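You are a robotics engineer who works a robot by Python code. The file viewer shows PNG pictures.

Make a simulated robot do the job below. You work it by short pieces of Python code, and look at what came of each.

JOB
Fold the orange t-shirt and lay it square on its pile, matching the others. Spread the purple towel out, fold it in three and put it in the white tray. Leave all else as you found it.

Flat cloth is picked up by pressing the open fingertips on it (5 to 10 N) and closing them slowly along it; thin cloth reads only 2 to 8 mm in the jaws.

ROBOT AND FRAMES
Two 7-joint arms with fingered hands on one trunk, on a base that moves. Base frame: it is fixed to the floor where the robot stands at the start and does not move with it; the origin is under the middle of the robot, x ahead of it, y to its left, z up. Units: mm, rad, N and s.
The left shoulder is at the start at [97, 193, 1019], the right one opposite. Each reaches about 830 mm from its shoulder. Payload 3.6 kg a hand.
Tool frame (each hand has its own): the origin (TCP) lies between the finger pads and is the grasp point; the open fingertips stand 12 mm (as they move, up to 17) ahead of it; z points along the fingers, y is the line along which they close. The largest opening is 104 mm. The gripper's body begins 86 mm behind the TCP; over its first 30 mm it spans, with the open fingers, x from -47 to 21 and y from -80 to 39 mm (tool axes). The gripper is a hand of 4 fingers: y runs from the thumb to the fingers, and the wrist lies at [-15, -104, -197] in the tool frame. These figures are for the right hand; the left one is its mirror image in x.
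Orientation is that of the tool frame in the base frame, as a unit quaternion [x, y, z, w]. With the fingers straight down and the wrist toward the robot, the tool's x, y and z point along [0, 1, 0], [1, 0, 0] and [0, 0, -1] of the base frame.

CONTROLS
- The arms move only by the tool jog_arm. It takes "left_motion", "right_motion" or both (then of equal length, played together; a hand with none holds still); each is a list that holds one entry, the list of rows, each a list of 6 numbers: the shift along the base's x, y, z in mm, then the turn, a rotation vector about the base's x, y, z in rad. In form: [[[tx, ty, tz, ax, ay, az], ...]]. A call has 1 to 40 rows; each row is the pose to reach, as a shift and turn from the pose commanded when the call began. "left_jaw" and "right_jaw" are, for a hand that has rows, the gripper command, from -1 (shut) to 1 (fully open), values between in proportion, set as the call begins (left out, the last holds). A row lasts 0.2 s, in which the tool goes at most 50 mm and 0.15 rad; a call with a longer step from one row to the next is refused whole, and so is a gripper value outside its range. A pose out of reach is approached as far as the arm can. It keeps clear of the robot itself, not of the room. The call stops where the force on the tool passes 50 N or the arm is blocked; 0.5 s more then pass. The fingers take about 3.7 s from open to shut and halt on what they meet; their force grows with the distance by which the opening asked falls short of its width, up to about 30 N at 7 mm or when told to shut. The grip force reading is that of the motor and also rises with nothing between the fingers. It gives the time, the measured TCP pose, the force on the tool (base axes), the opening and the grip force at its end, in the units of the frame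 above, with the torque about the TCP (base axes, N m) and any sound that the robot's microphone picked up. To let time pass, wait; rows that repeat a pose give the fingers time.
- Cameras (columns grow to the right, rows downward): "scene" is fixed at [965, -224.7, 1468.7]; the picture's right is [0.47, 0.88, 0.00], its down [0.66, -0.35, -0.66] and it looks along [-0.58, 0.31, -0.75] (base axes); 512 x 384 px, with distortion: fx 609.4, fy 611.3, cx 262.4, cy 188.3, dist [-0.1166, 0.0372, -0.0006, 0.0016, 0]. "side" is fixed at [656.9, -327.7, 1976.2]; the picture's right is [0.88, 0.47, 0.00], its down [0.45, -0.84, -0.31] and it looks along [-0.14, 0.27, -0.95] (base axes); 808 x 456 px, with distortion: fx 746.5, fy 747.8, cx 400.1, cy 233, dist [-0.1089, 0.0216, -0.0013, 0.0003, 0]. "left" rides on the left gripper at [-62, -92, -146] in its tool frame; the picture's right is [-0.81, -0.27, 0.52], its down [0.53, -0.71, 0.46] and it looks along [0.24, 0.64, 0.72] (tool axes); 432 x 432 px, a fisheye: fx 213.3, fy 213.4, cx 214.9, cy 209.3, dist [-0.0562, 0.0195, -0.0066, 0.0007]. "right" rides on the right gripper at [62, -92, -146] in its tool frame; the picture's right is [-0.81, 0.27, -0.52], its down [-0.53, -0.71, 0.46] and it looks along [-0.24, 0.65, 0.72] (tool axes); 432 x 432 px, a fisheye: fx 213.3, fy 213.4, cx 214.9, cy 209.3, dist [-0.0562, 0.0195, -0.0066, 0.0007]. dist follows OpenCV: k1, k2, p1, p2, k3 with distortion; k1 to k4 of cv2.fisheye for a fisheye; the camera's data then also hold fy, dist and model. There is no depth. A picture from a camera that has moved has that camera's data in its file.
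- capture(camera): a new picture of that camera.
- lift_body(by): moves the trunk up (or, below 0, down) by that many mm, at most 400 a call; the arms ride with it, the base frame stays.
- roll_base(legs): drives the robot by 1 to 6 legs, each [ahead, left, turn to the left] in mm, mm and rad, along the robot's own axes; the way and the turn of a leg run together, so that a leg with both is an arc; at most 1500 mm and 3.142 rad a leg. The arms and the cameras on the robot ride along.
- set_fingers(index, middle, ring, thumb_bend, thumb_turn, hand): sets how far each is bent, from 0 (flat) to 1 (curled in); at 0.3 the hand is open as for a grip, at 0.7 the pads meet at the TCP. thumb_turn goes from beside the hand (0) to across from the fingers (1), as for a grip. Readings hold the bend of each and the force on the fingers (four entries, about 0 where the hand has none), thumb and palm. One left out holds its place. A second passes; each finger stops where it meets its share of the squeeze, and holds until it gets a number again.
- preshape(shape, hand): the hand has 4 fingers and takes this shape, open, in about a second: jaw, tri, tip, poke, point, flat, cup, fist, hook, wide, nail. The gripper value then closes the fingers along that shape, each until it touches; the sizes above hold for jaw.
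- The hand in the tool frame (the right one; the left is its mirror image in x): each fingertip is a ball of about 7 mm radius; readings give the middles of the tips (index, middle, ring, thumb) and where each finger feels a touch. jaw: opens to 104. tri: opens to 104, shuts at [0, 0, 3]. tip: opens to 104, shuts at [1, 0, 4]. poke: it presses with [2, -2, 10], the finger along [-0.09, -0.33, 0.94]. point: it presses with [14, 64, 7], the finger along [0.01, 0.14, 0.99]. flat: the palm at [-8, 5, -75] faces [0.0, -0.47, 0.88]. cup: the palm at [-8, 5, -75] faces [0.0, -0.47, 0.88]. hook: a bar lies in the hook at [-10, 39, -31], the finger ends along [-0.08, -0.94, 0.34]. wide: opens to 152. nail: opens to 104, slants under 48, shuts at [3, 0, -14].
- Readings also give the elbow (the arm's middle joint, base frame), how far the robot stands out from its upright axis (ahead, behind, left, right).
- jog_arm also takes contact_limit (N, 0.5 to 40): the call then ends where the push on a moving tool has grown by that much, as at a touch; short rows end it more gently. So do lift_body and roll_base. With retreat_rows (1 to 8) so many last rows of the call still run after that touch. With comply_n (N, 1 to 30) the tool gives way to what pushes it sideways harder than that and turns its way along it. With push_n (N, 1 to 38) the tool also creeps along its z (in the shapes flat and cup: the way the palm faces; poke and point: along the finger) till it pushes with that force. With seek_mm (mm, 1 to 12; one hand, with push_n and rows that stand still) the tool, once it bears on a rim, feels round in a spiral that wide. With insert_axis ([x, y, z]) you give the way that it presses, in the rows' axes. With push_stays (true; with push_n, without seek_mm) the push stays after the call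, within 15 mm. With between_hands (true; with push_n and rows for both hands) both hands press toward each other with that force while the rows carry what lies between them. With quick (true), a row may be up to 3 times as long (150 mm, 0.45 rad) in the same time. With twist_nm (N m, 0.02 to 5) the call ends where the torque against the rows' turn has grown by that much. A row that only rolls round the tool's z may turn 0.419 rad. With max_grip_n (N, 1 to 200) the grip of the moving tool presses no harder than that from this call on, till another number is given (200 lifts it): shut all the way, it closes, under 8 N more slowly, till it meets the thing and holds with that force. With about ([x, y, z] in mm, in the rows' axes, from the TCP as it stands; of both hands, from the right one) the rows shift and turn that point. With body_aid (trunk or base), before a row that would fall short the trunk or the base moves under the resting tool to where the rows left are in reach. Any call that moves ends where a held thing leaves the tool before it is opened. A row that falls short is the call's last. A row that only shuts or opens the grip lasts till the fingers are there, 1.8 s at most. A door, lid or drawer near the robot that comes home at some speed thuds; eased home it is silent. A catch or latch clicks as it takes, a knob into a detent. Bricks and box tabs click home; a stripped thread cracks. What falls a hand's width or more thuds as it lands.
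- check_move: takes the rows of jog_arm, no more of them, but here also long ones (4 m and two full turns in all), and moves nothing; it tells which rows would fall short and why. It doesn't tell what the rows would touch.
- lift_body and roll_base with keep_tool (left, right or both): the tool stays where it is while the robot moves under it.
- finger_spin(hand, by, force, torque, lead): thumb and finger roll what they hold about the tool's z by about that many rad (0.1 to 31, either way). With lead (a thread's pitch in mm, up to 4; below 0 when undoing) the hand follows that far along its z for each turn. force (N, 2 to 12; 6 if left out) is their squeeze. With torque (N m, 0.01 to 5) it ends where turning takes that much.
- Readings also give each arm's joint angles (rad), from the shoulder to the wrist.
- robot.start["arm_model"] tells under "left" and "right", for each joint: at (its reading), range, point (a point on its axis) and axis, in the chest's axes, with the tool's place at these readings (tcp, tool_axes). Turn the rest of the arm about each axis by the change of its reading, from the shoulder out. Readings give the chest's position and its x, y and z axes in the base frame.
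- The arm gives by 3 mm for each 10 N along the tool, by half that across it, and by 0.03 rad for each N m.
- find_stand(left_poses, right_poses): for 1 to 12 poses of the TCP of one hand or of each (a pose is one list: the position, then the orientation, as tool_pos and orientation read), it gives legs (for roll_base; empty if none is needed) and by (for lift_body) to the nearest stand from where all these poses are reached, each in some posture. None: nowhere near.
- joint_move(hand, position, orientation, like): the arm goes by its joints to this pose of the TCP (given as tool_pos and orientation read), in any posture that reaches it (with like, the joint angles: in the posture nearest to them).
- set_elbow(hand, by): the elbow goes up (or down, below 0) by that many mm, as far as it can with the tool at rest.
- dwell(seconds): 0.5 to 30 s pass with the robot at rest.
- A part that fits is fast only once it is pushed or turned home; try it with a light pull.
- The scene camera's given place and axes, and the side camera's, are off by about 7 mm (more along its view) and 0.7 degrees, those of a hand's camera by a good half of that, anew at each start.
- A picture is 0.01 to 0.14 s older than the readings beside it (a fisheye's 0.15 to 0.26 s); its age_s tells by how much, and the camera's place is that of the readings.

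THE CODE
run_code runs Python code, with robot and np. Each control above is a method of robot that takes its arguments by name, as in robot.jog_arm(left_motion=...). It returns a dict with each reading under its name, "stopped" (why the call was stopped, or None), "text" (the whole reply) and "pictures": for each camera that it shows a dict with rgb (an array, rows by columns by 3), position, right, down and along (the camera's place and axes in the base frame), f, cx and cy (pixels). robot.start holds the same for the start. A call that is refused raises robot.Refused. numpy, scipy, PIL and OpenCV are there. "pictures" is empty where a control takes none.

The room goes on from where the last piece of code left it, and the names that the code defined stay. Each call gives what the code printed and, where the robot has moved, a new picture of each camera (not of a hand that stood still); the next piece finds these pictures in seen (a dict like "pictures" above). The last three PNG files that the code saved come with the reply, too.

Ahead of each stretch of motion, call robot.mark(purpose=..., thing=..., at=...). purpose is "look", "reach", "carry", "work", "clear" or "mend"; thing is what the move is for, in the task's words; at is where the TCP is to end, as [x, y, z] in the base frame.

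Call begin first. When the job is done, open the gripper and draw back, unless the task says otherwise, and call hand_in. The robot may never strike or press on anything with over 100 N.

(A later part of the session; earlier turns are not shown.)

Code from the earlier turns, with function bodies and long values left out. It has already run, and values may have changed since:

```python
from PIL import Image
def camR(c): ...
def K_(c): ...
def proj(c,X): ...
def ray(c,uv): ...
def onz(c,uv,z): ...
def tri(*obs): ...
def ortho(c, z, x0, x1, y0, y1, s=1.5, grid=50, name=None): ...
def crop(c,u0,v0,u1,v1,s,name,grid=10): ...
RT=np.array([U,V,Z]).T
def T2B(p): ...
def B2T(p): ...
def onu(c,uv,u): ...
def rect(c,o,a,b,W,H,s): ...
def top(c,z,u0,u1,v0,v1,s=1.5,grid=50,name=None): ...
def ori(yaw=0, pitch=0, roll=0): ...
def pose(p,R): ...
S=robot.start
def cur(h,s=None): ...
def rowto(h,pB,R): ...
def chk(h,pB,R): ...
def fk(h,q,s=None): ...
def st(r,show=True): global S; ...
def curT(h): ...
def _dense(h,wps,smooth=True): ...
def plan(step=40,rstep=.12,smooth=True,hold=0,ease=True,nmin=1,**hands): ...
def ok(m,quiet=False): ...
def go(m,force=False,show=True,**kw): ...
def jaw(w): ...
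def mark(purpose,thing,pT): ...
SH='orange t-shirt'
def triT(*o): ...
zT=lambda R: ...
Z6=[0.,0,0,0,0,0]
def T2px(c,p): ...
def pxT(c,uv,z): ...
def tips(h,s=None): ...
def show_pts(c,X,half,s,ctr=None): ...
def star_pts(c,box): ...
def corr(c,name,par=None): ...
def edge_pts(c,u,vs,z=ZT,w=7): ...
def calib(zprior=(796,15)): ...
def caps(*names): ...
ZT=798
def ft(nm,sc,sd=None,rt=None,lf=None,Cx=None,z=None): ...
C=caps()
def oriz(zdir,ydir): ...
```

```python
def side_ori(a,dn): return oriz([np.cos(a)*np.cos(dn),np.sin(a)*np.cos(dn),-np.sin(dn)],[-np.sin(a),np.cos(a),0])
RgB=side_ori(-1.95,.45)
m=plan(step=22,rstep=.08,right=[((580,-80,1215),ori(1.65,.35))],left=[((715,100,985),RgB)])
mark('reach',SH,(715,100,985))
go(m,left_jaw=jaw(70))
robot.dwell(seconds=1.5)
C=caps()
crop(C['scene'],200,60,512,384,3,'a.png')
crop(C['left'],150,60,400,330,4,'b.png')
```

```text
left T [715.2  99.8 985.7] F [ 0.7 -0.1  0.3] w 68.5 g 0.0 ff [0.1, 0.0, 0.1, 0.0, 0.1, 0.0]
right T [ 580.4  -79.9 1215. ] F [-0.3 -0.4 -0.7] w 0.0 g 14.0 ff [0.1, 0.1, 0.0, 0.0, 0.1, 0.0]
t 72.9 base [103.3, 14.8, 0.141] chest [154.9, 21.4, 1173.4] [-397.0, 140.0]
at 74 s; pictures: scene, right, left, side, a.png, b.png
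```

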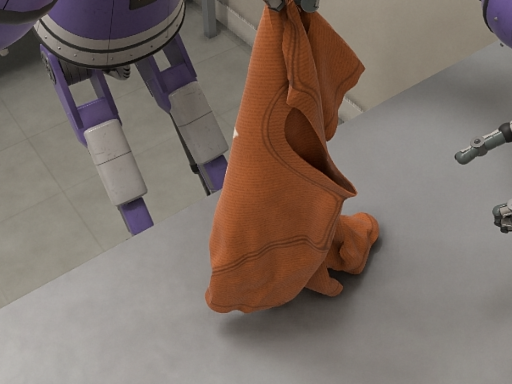

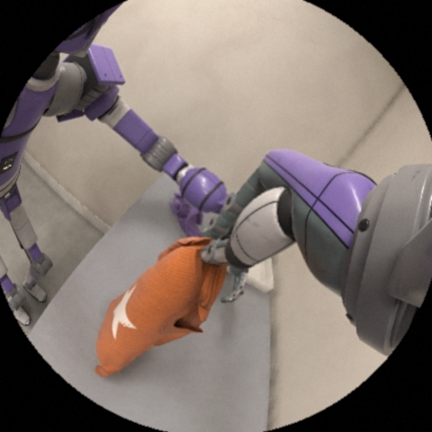

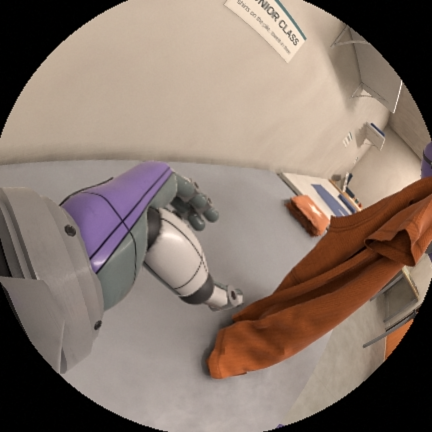

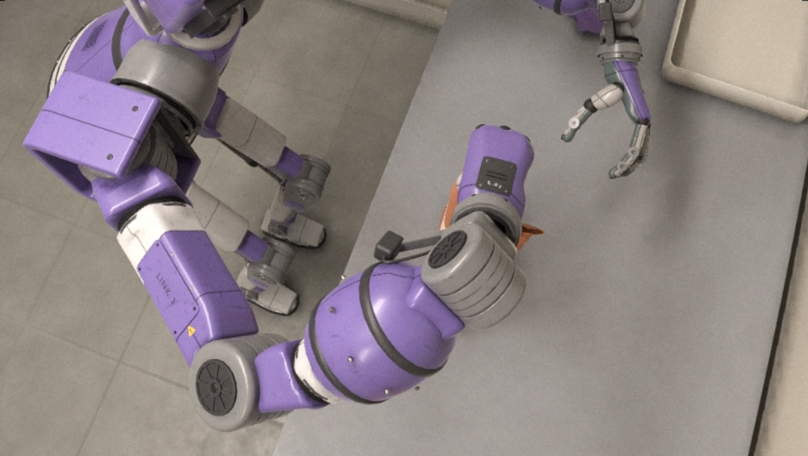

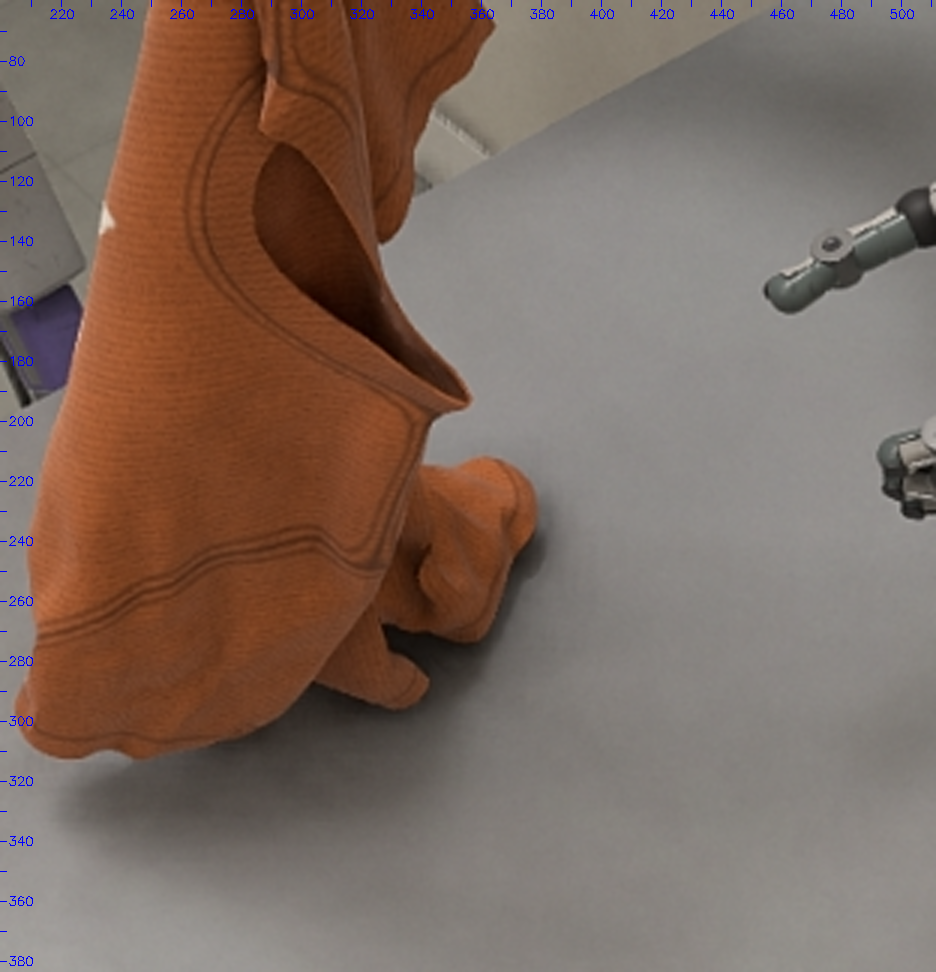

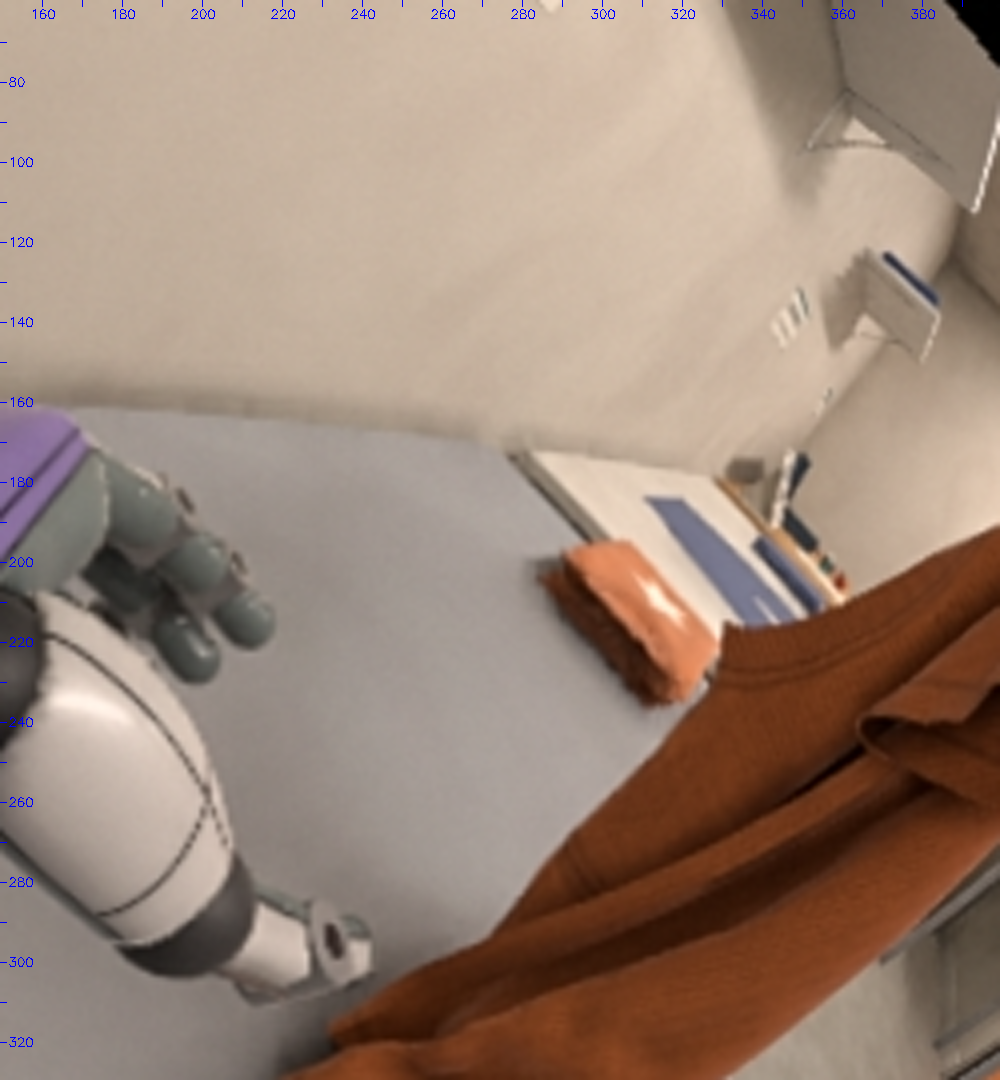

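```python
C=caps()
a=crop(C['scene'],270,170,370,280,8,None); b=crop(C['left'],250,200,360,310,8,None)
Image.fromarray(np.hstack([a,b])).save('a.png')
print('B',triT((C['scene'],(327,250)),(C['left'],(290,270))))
print('neck',triT((C['scene'],(356,194)),(C['left'],(330,215))))
for z in (930,950): print([pxT(C['scene'],q,z) for q in [(303,240),(260,254),(212,271)]])
```

```text
B (array([655.5, -70.5, 935.8]), [0.1, 0.1])
neck (array([ 677.6,  -65. , 1043.9]), [0.1, 0.1])
[array([626.3, -79.8, 930. ]), array([ 613.1, -129. ,  930. ]), array([ 600.5, -183. ,  930. ])]
[array([637.4, -90. , 950. ]), array([ 624.6, -137.4,  950. ]), array([ 612.5, -189.4,  950. ])]
at 74 s; pictures: a.png
```

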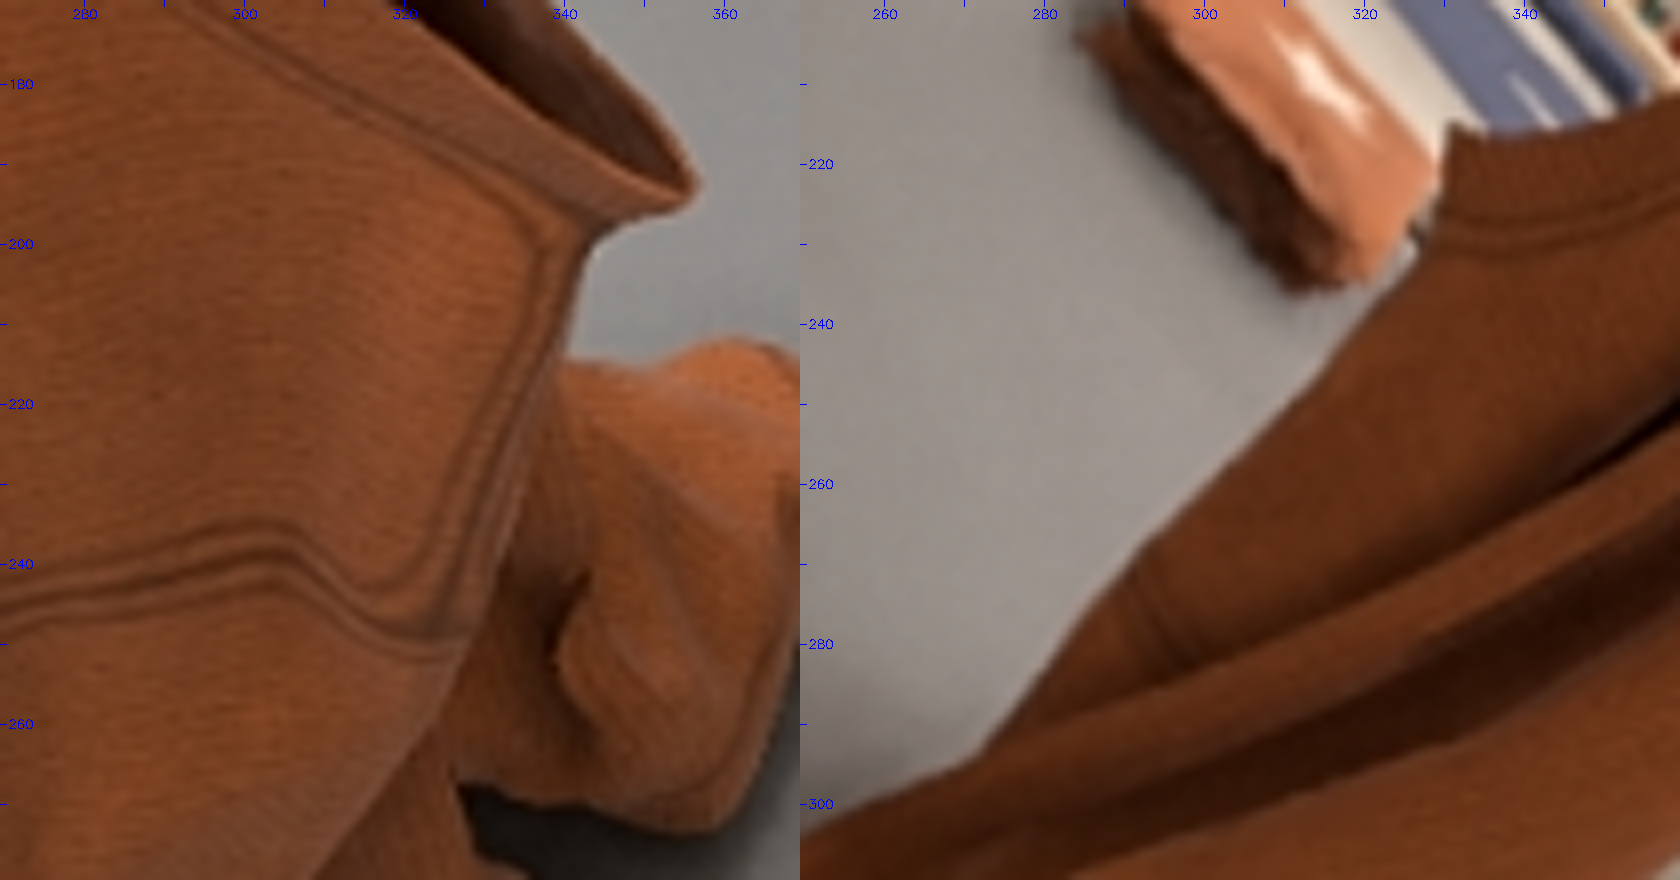

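```python
print('ridge end',triT((C['scene'],(342,288)),(C['left'],(232,316))))
RgB=side_ori(-2.2,.35); g=np.array([647,-82,943.])
mark('reach',SH,g)
go(plan(step=25,left=[(g-75*zT(RgB),RgB),(g,RgB)]),left_jaw=jaw(50))
c=caps('scene','left')
Image.fromarray(np.hstack([crop(c['scene'],260,160,400,300,6,None),crop(c['left'],150,180,290,320,6,None)])).save('a.png')
```

```text
ridge end (array([648.9, -26.5, 809.8]), [0.2, 0.2])
left T [646.6 -81.7 943. ] F [0.6 0.  0.3] w 49.8 g 0.0 ff [0.0, 0.0, 0.0, 0.0, 0.1, 0.0]
right T [ 580.6  -80.  1214.8] F [-0.2 -0.2 -0.6] w 0.0 g 13.8 ff [0.1, 0.0, 0.0, 0.1, 0.0, 0.0]
t 76.9 base [103.3, 14.8, 0.141] chest [155.1, 21.4, 1172.6] [-397.0, 140.0]
at 77 s; pictures: scene, left, side, a.png
```

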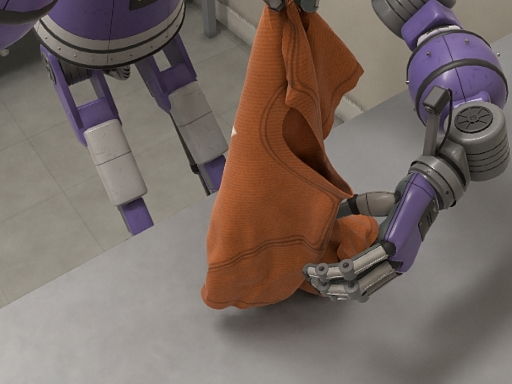

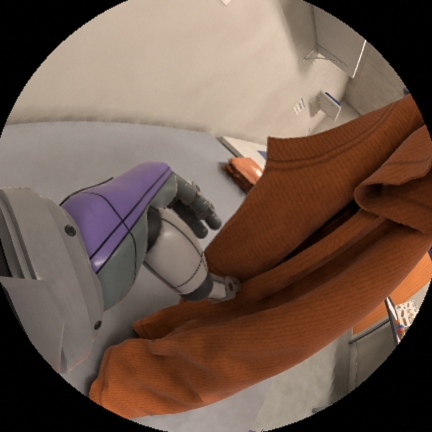

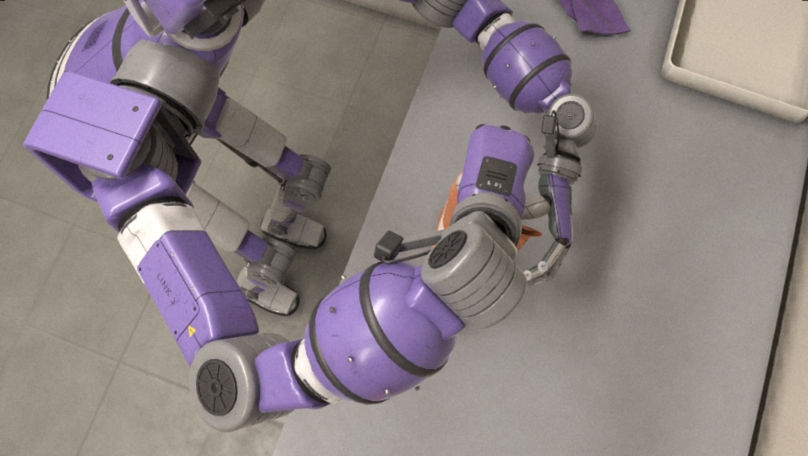

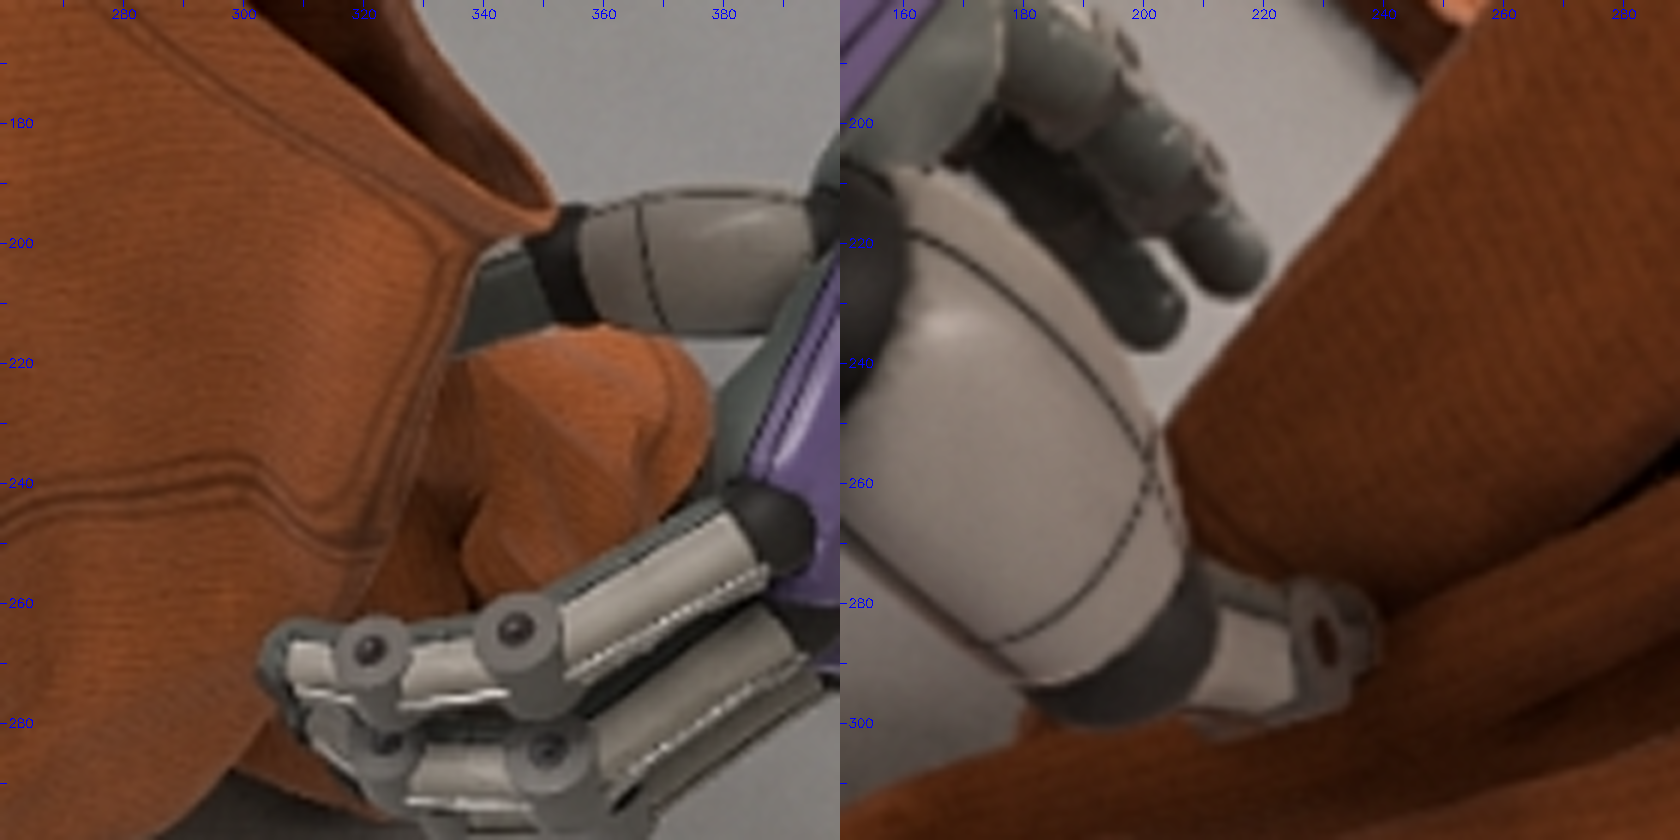

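```python
m=plan(left=[(g+7*zT(RgB),RgB)],hold=11)
r=go(m,left_jaw=-1,max_grip_n=14)
print(r['left_fingertips'])
c=caps('scene','left')
Image.fromarray(np.hstack([crop(c['scene'],260,160,400,300,6,None),crop(c['left'],150,180,290,320,6,None)])).save('a.png')
```

```text
left T [643.2 -87.  940.4] F [0.7 0.  0.1] w 0.0 g 13.9 ff [0.0, 0.0, 0.0, 0.0, 0.0, 0.1]
right T [ 580.7  -80.  1214.8] F [-0.1 -0.2 -0.7] w 0.0 g 13.5 ff [0.1, 0.0, 0.0, 0.0, 0.0, 0.1]
t 81.0 base [103.3, 14.8, 0.141] chest [155.2, 21.4, 1172.6] [-397.0, 140.0]
[[-5.3, 5.5, 5.1], [12.4, 0.9, 5.2], [28.1, 0.0, 1.1], [-0.9, -8.3, 3.8]]
at 81 s; pictures: scene, left, side, a.png
```

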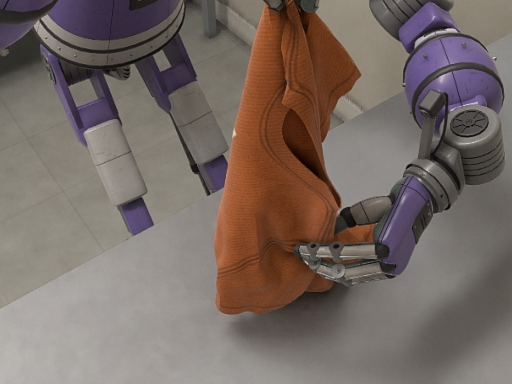

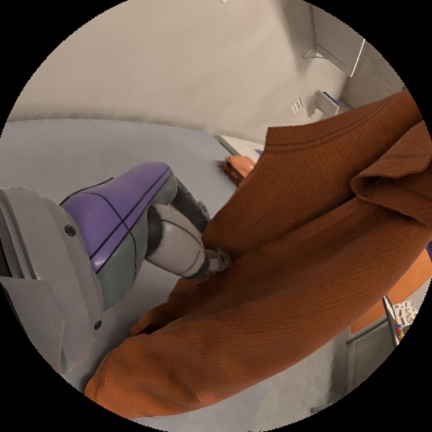

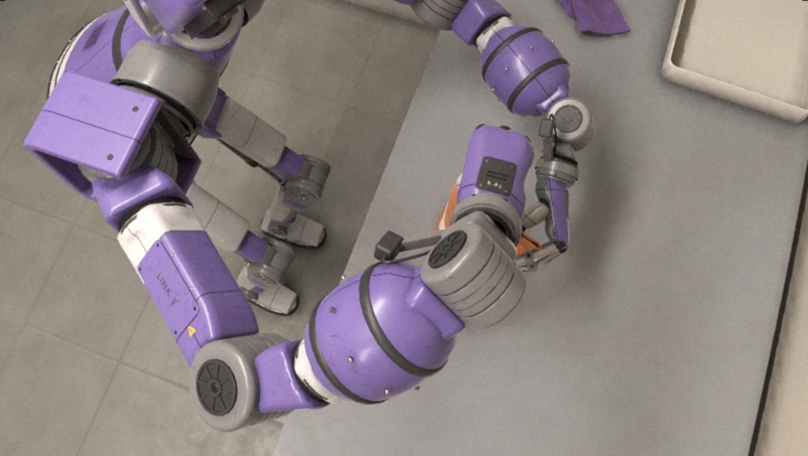

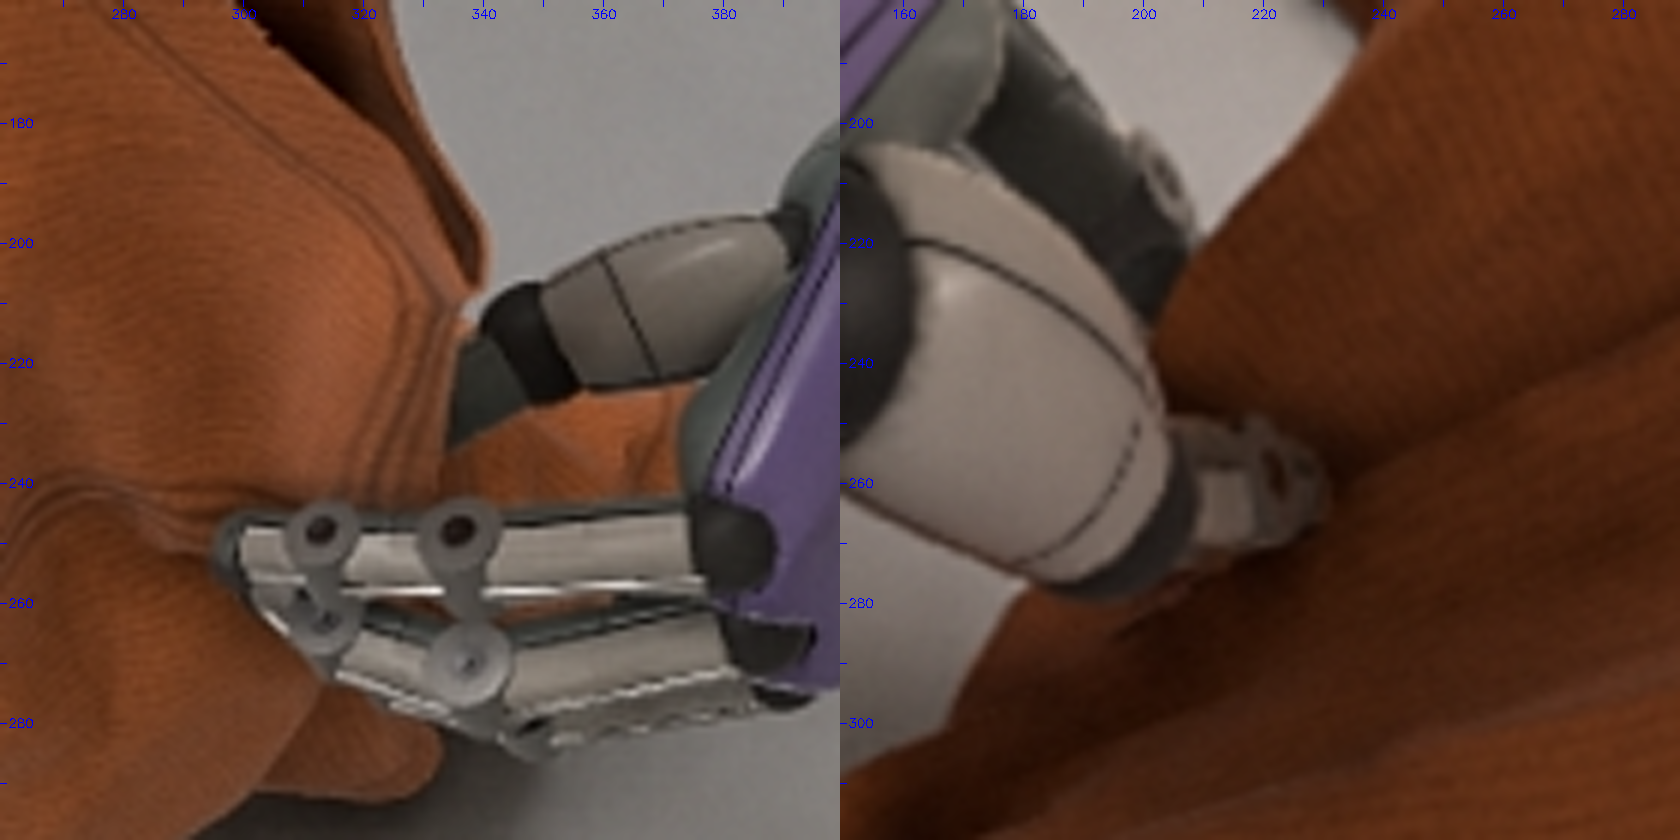

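```python
def lay_path(uc,w,du=0):
    R=[((560+du,-20,1270),ori(1.55,.45)),((uc-w/2+du,150,1320),ori(1.5,.6)),((uc-w/2+du,340,1320),ori(1.4,.7)),((uc-w/2+du,100,1080),ori(1.4,.4)),((uc-w/2+du,-170,830),ori(1.4,.1))]
    L=[((770+du,-20,1100),ori(-1.3,.6,.3)),((uc+w/2+du,150,1320),ori(-1.0,.7,.25)),((uc+w/2+du,340,1320),ori(-.9,.7,.25)),((uc+w/2+du,100,1080),ori(-1.,.5,.25)),((uc+w/2+du,-170,830),ori(-1.,.4,.25))]
    return R,L
print(zT(ori(-1.57,0,.3)),zT(ori(-1.,.4,.25)))
for du in (0,-50):
    R,L=lay_path(680,290,du)
    m=plan(step=48,rstep=.14,right=R,left=L); ok(m)
```

```text
[ 2.95520113e-01  2.35330634e-04 -9.55336489e-01] [ 0.41204594 -0.1838244  -0.89242744]
CHECK: 37 rows ['left hand would fall short: row 21, 22, 37 (row 21: the arm is stretched; short by 35.0 mm and 0.017 rad; the last pose is in reach with the trunk moved by -150.0 mm; with body_aid the robot looks for a place from which the rows are in reach)', 'right hand would fall short: row 21, 22 (row 21: the arm would meet the other arm; short by 13.0 mm and 0.0 rad; another posture of the arm reaches the last pose; with body_aid the robot looks for a place from which the rows are in reach)']
CHECK: 37 rows ['every row is in reach']
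at 82 s; pictures: scene, side
```

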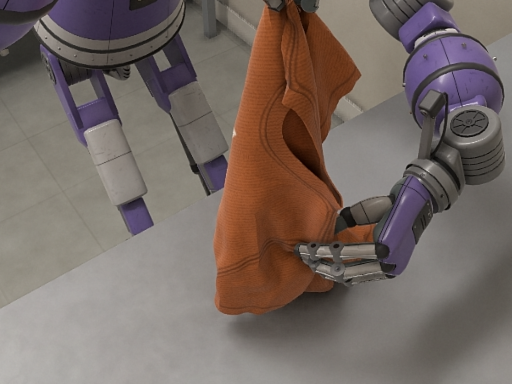

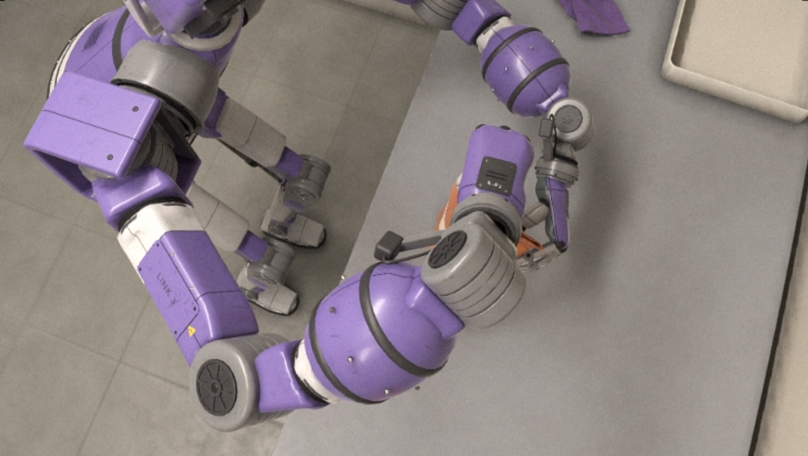

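```python
mark('work',SH,(535,160,1330))
st(robot.roll_base(legs=[[50,0,0]]))
pr,_=curT('right'); pl,_=curT('left')
Rw=[((590,-30,1265),ori(1.6,.42)),((555,50,1310),ori(1.55,.52)),((535,160,1330),ori(1.5,.6))]
Lw=[((590+175,-30,1265-212),ori(-1.45,.9,.1)),((555+262,50,1310-92),ori(-1.2,.75,.2)),((535+283,160,1330),ori(-1.05,.65,.25))]
m=plan(step=36,rstep=.12,right=Rw,left=Lw)
d=[np.linalg.norm(cur('left')[0]+a[:3]-cur('right')[0]-b[:3]) for a,b in zip(m['left_motion'][0],m['right_motion'][0])]; print(np.round(d))
go(m)
print(S['left_fingertips'],S['right_fingertips'])
```

```text
left T [691.8 -87.3 940.8] F [ 0.3 -0.   0.1] w 0.0 g 14.2 ff [0.0, 0.0, 0.1, 0.1, 0.0, 0.1]
right T [ 629.1  -80.1 1215.1] F [-0.2 -0.1 -0.6] w 0.0 g 13.8 ff [0.0, 0.1, 0.1, 0.0, 0.1, 0.0]
t 83.4 base [149.1, 18.3, 0.137] chest [203.2, 28.1, 1172.7] [-397.0, 140.0]
[282. 284. 284. 284. 283. 281. 280. 278. 277. 276. 275. 275. 275. 273.
 273. 274. 276. 278. 279. 281. 282. 283. 283.]
left T [ 818.3  160.3 1329.5] F [-1.   0.  -0.6] w 0.0 g 13.7 ff [0.0, 0.0, 0.0, 0.1, 0.0, 0.0]
right T [ 536.1  160.  1329.7] F [ 1.  -0.  -0.5] w 0.0 g 14.1 ff [0.0, 0.1, 0.0, 0.1, 0.0, 0.0]
t 88.6 base [149.3, 18.3, 0.137] chest [204.1, 28.2, 1172.9] [-397.0, 140.0]
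[[-8.3, 4.7, 5.2], [10.7, -0.2, 4.0], [28.1, 0.0, 1.1], [-0.7, -7.4, 3.2]] [[6.6, 4.2, 5.7], [-10.0, 4.2, 4.8], [-28.8, 0.3, -0.7], [0.6, -10.2, 4.3]]
at 89 s; pictures: scene, right, left, side
```

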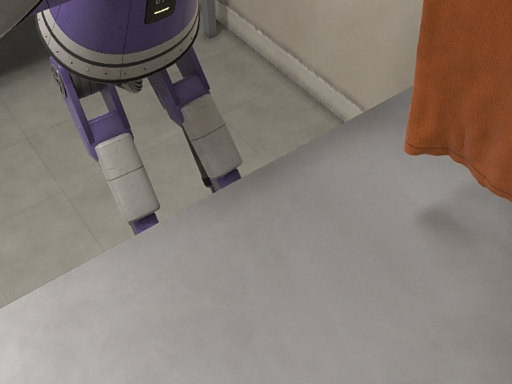

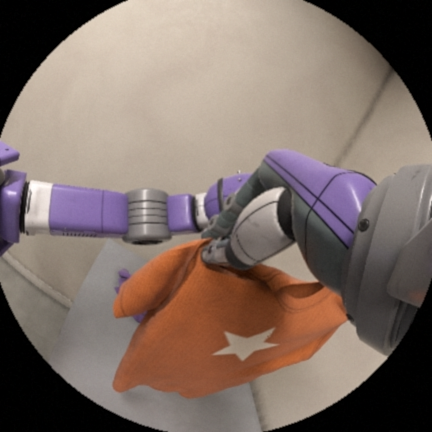

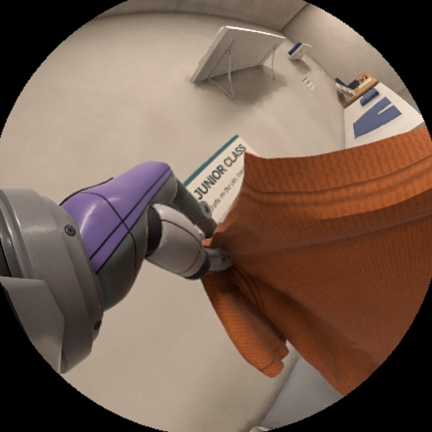

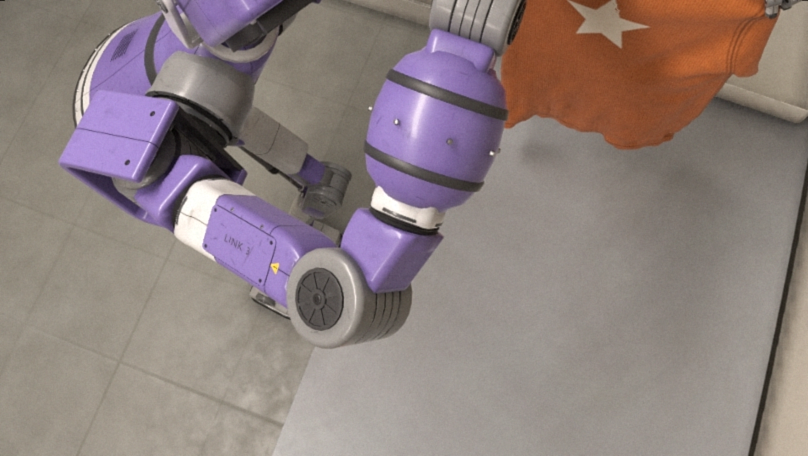

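```python
C=caps()
Image.fromarray(np.hstack([crop(C['side'],480,0,808,200,3,None),crop(C['right'],90,232,360,432,3,None)])).save('a.png')
print(triT((corr(seen['scene'],'scene'),(405,152)),(corr(seen['right'],'right'),(113,389))))
print(triT((corr(seen['side'],'side'),(620,148)),(corr(seen['right'],'right'),(187,398))))
```

```text
(array([573.9, 141.9, 892.3]), [0.3, 0.3])
(array([765.1, 166.1, 896.2]), [1.6, 1.6])
at 91 s; pictures: a.png
```

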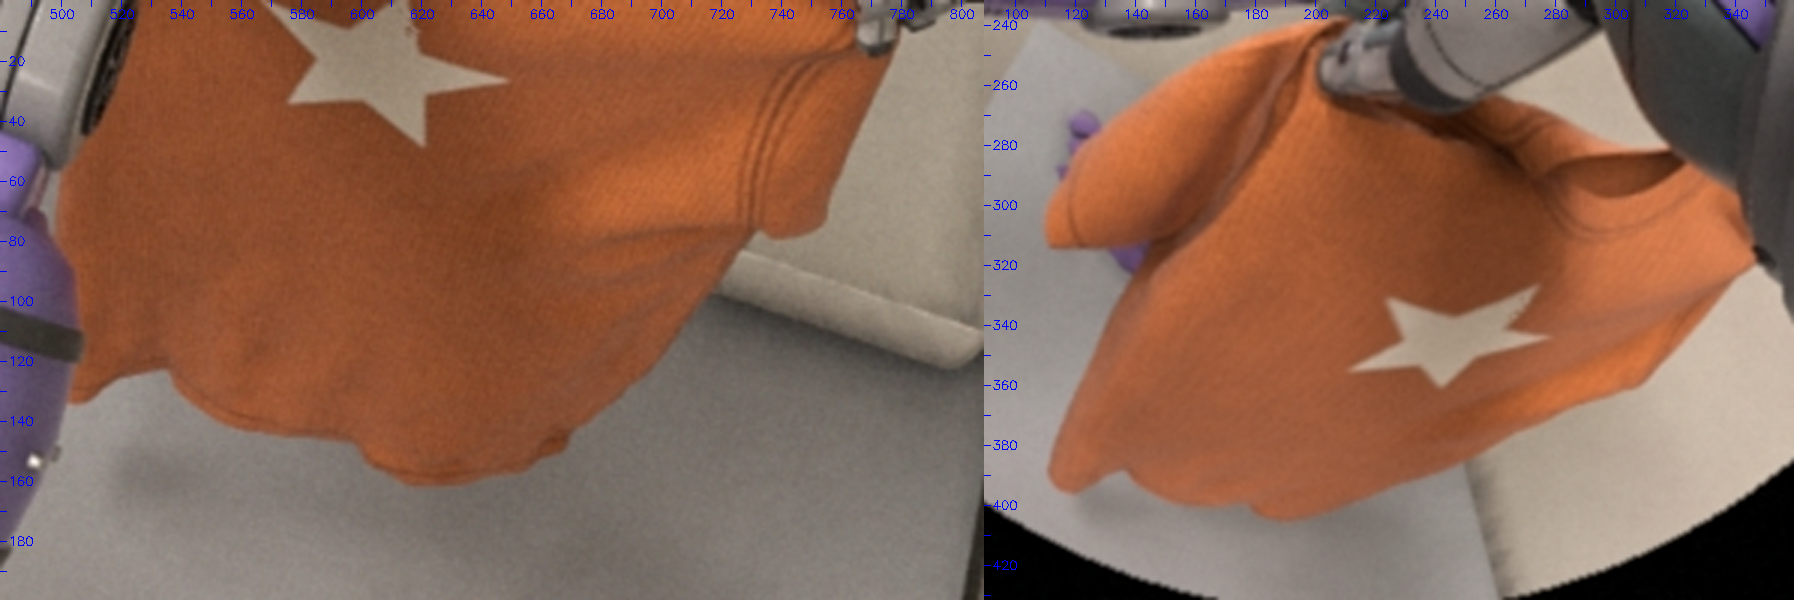

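```python
un,uf=534,819
vz=[(270,1315),(335,1275),(305,1228),(170,1130),(0,990),(-120,880),(-180,826)]
Ro=[(1.45,.62),(1.4,.65),(1.4,.6),(1.4,.45),(1.4,.3),(1.4,.15),(1.4,.05)]
Lo=[(-1.,.68),(-.95,.68),(-.95,.65),(-1.,.55),(-1.05,.48),(-1.05,.45),(-1.05,.45)]
Rw=[((un,v,z),ori(*o)) for (v,z),o in zip(vz,Ro)]
Lw=[((uf,v,z),ori(o[0],o[1],.25)) for (v,z),o in zip(vz,Lo)]
m=plan(step=27,right=Rw,left=Lw)
print(len(m['left_motion'][0]))
mark('work',SH,(un,-180,826))
go(m)
C=caps()
top(C['side'],ZT+5,400,1000,-300,400,2,50,'a.png')
```

```text
34
left T [ 819.5 -180.7  826.2] F [-0.7  0.5 -0.1] w 0.0 g 13.8 ff [0.0, 0.1, 0.0, 0.0, 0.0, 0.0]
right T [ 534.  -180.4  825.9] F [0.7 0.  0.1] w 0.0 g 14.1 ff [0.0, 0.0, 0.0, 0.0, 0.1, 0.1]
t 98.9 base [149.3, 18.4, 0.137] chest [204.1, 28.3, 1171.7] [-397.0, 140.0]
at 99 s; pictures: scene, right, left, side, a.png
```

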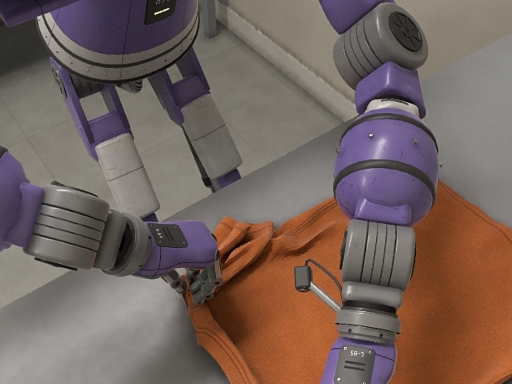

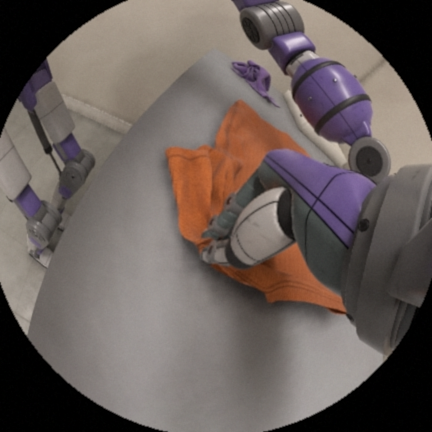

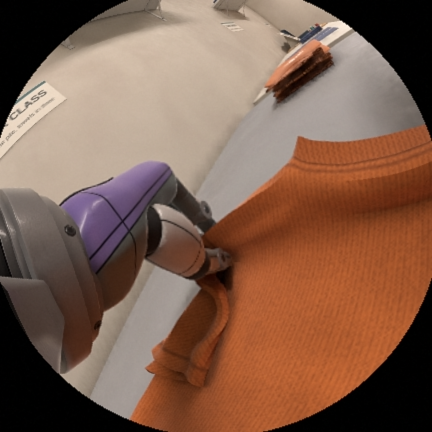

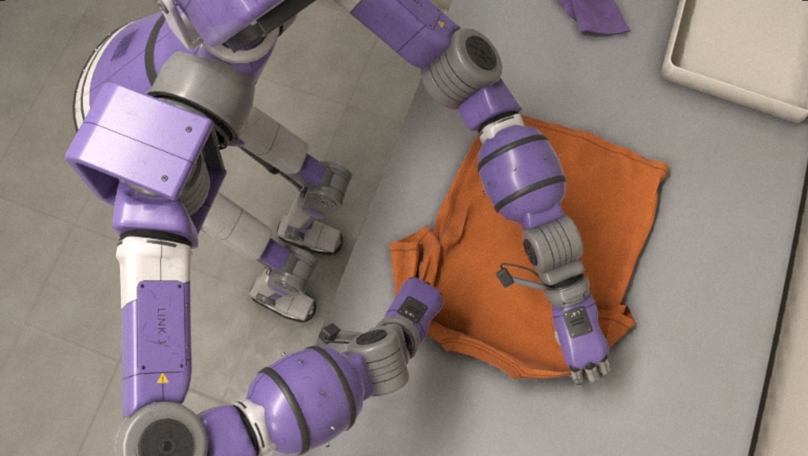

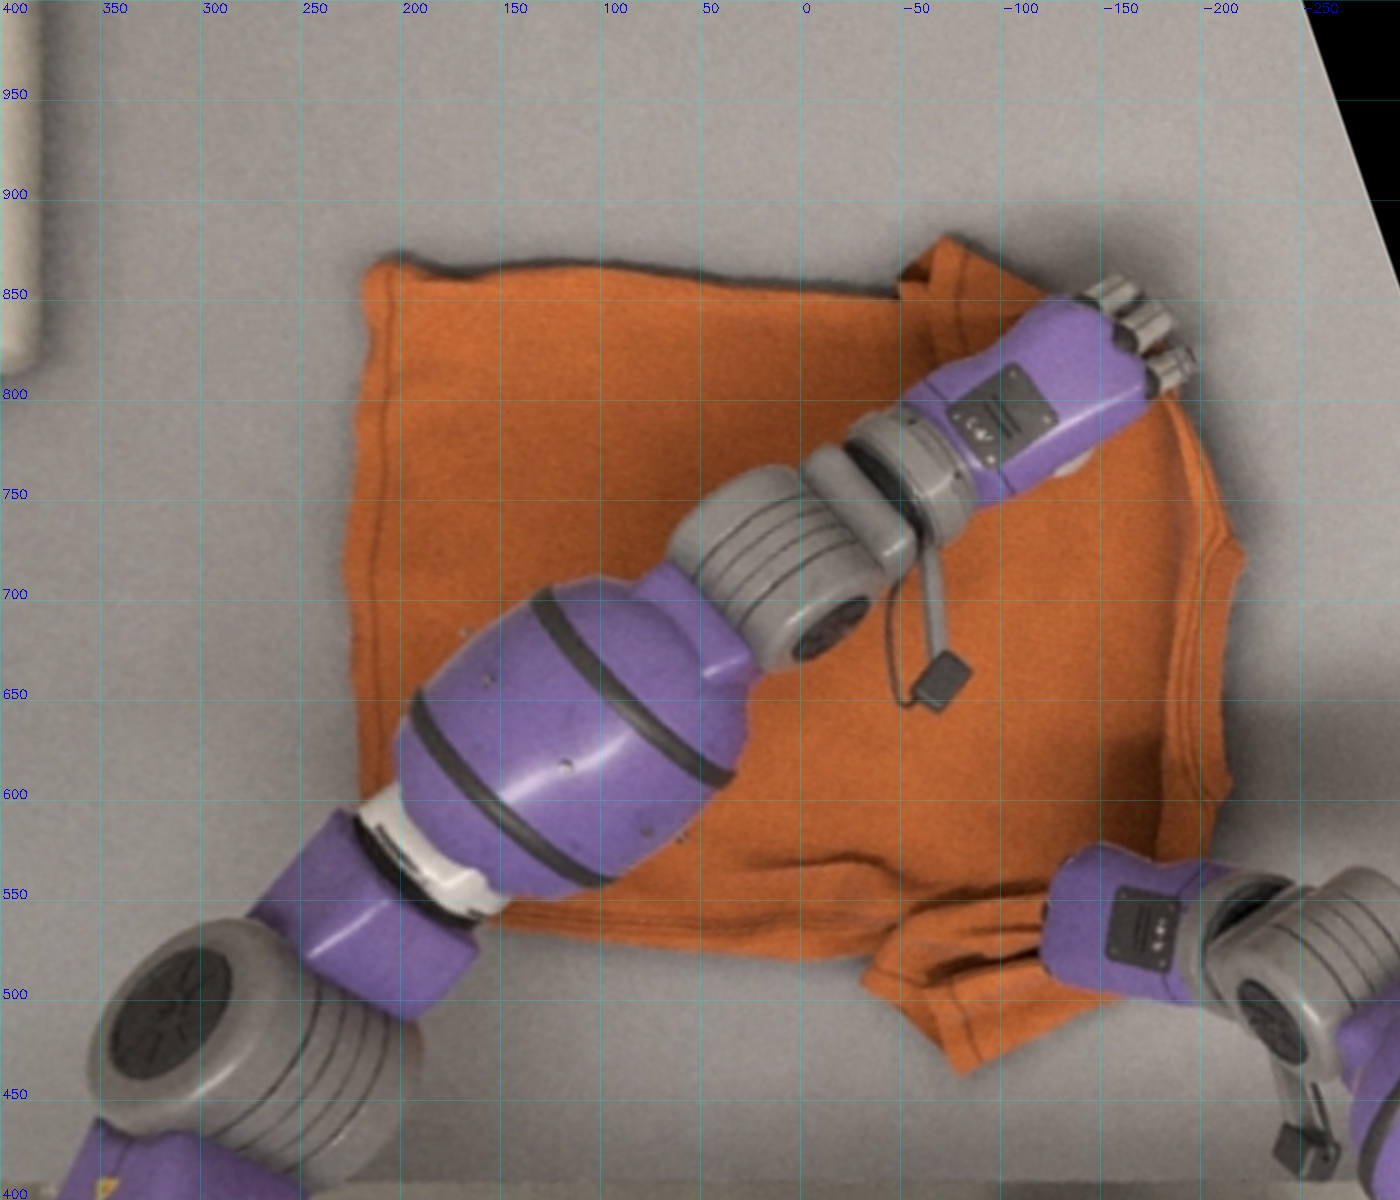

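```python
mark('clear',SH,(660,-330,980))
st(robot.jog_arm(left_motion=[[Z6]],right_motion=[[Z6]],left_jaw=jaw(34),right_jaw=jaw(34)),False)
m=plan(step=42,rstep=.13,right=[((534,-190,890),ori(1.35,.05)),((660,-330,980),ori(.45,.1))],left=[((812,-175,895),ori(-1.0,.45,.2)),((790,290,960),ori(-.2,.25))])
go(m,left_jaw=jaw(46),right_jaw=jaw(46))
C=caps()
top(C['side'],ZT+5,400,950,-280,300,2.4,50,'a.png')
top(C['scene'],ZT+5,400,950,-280,300,2.4,50,'b.png')
```

```text
left T [789.6 290.1 959.8] F [-0.1  0.  -0.1] w 43.7 g 0.1 ff [0.0, 0.0, 0.0, 0.0, 0.1, 0.0]
right T [ 659.6 -329.7  979.6] F [-0.1 -0.1 -0.2] w 44.6 g 0.0 ff [0.0, 0.1, 0.0, 0.1, 0.0, 0.0]
t 103.6 base [149.3, 18.3, 0.137] chest [204.0, 28.2, 1172.9] [-397.0, 140.0]
at 104 s; pictures: scene, right, left, side, a.png, b.png
```

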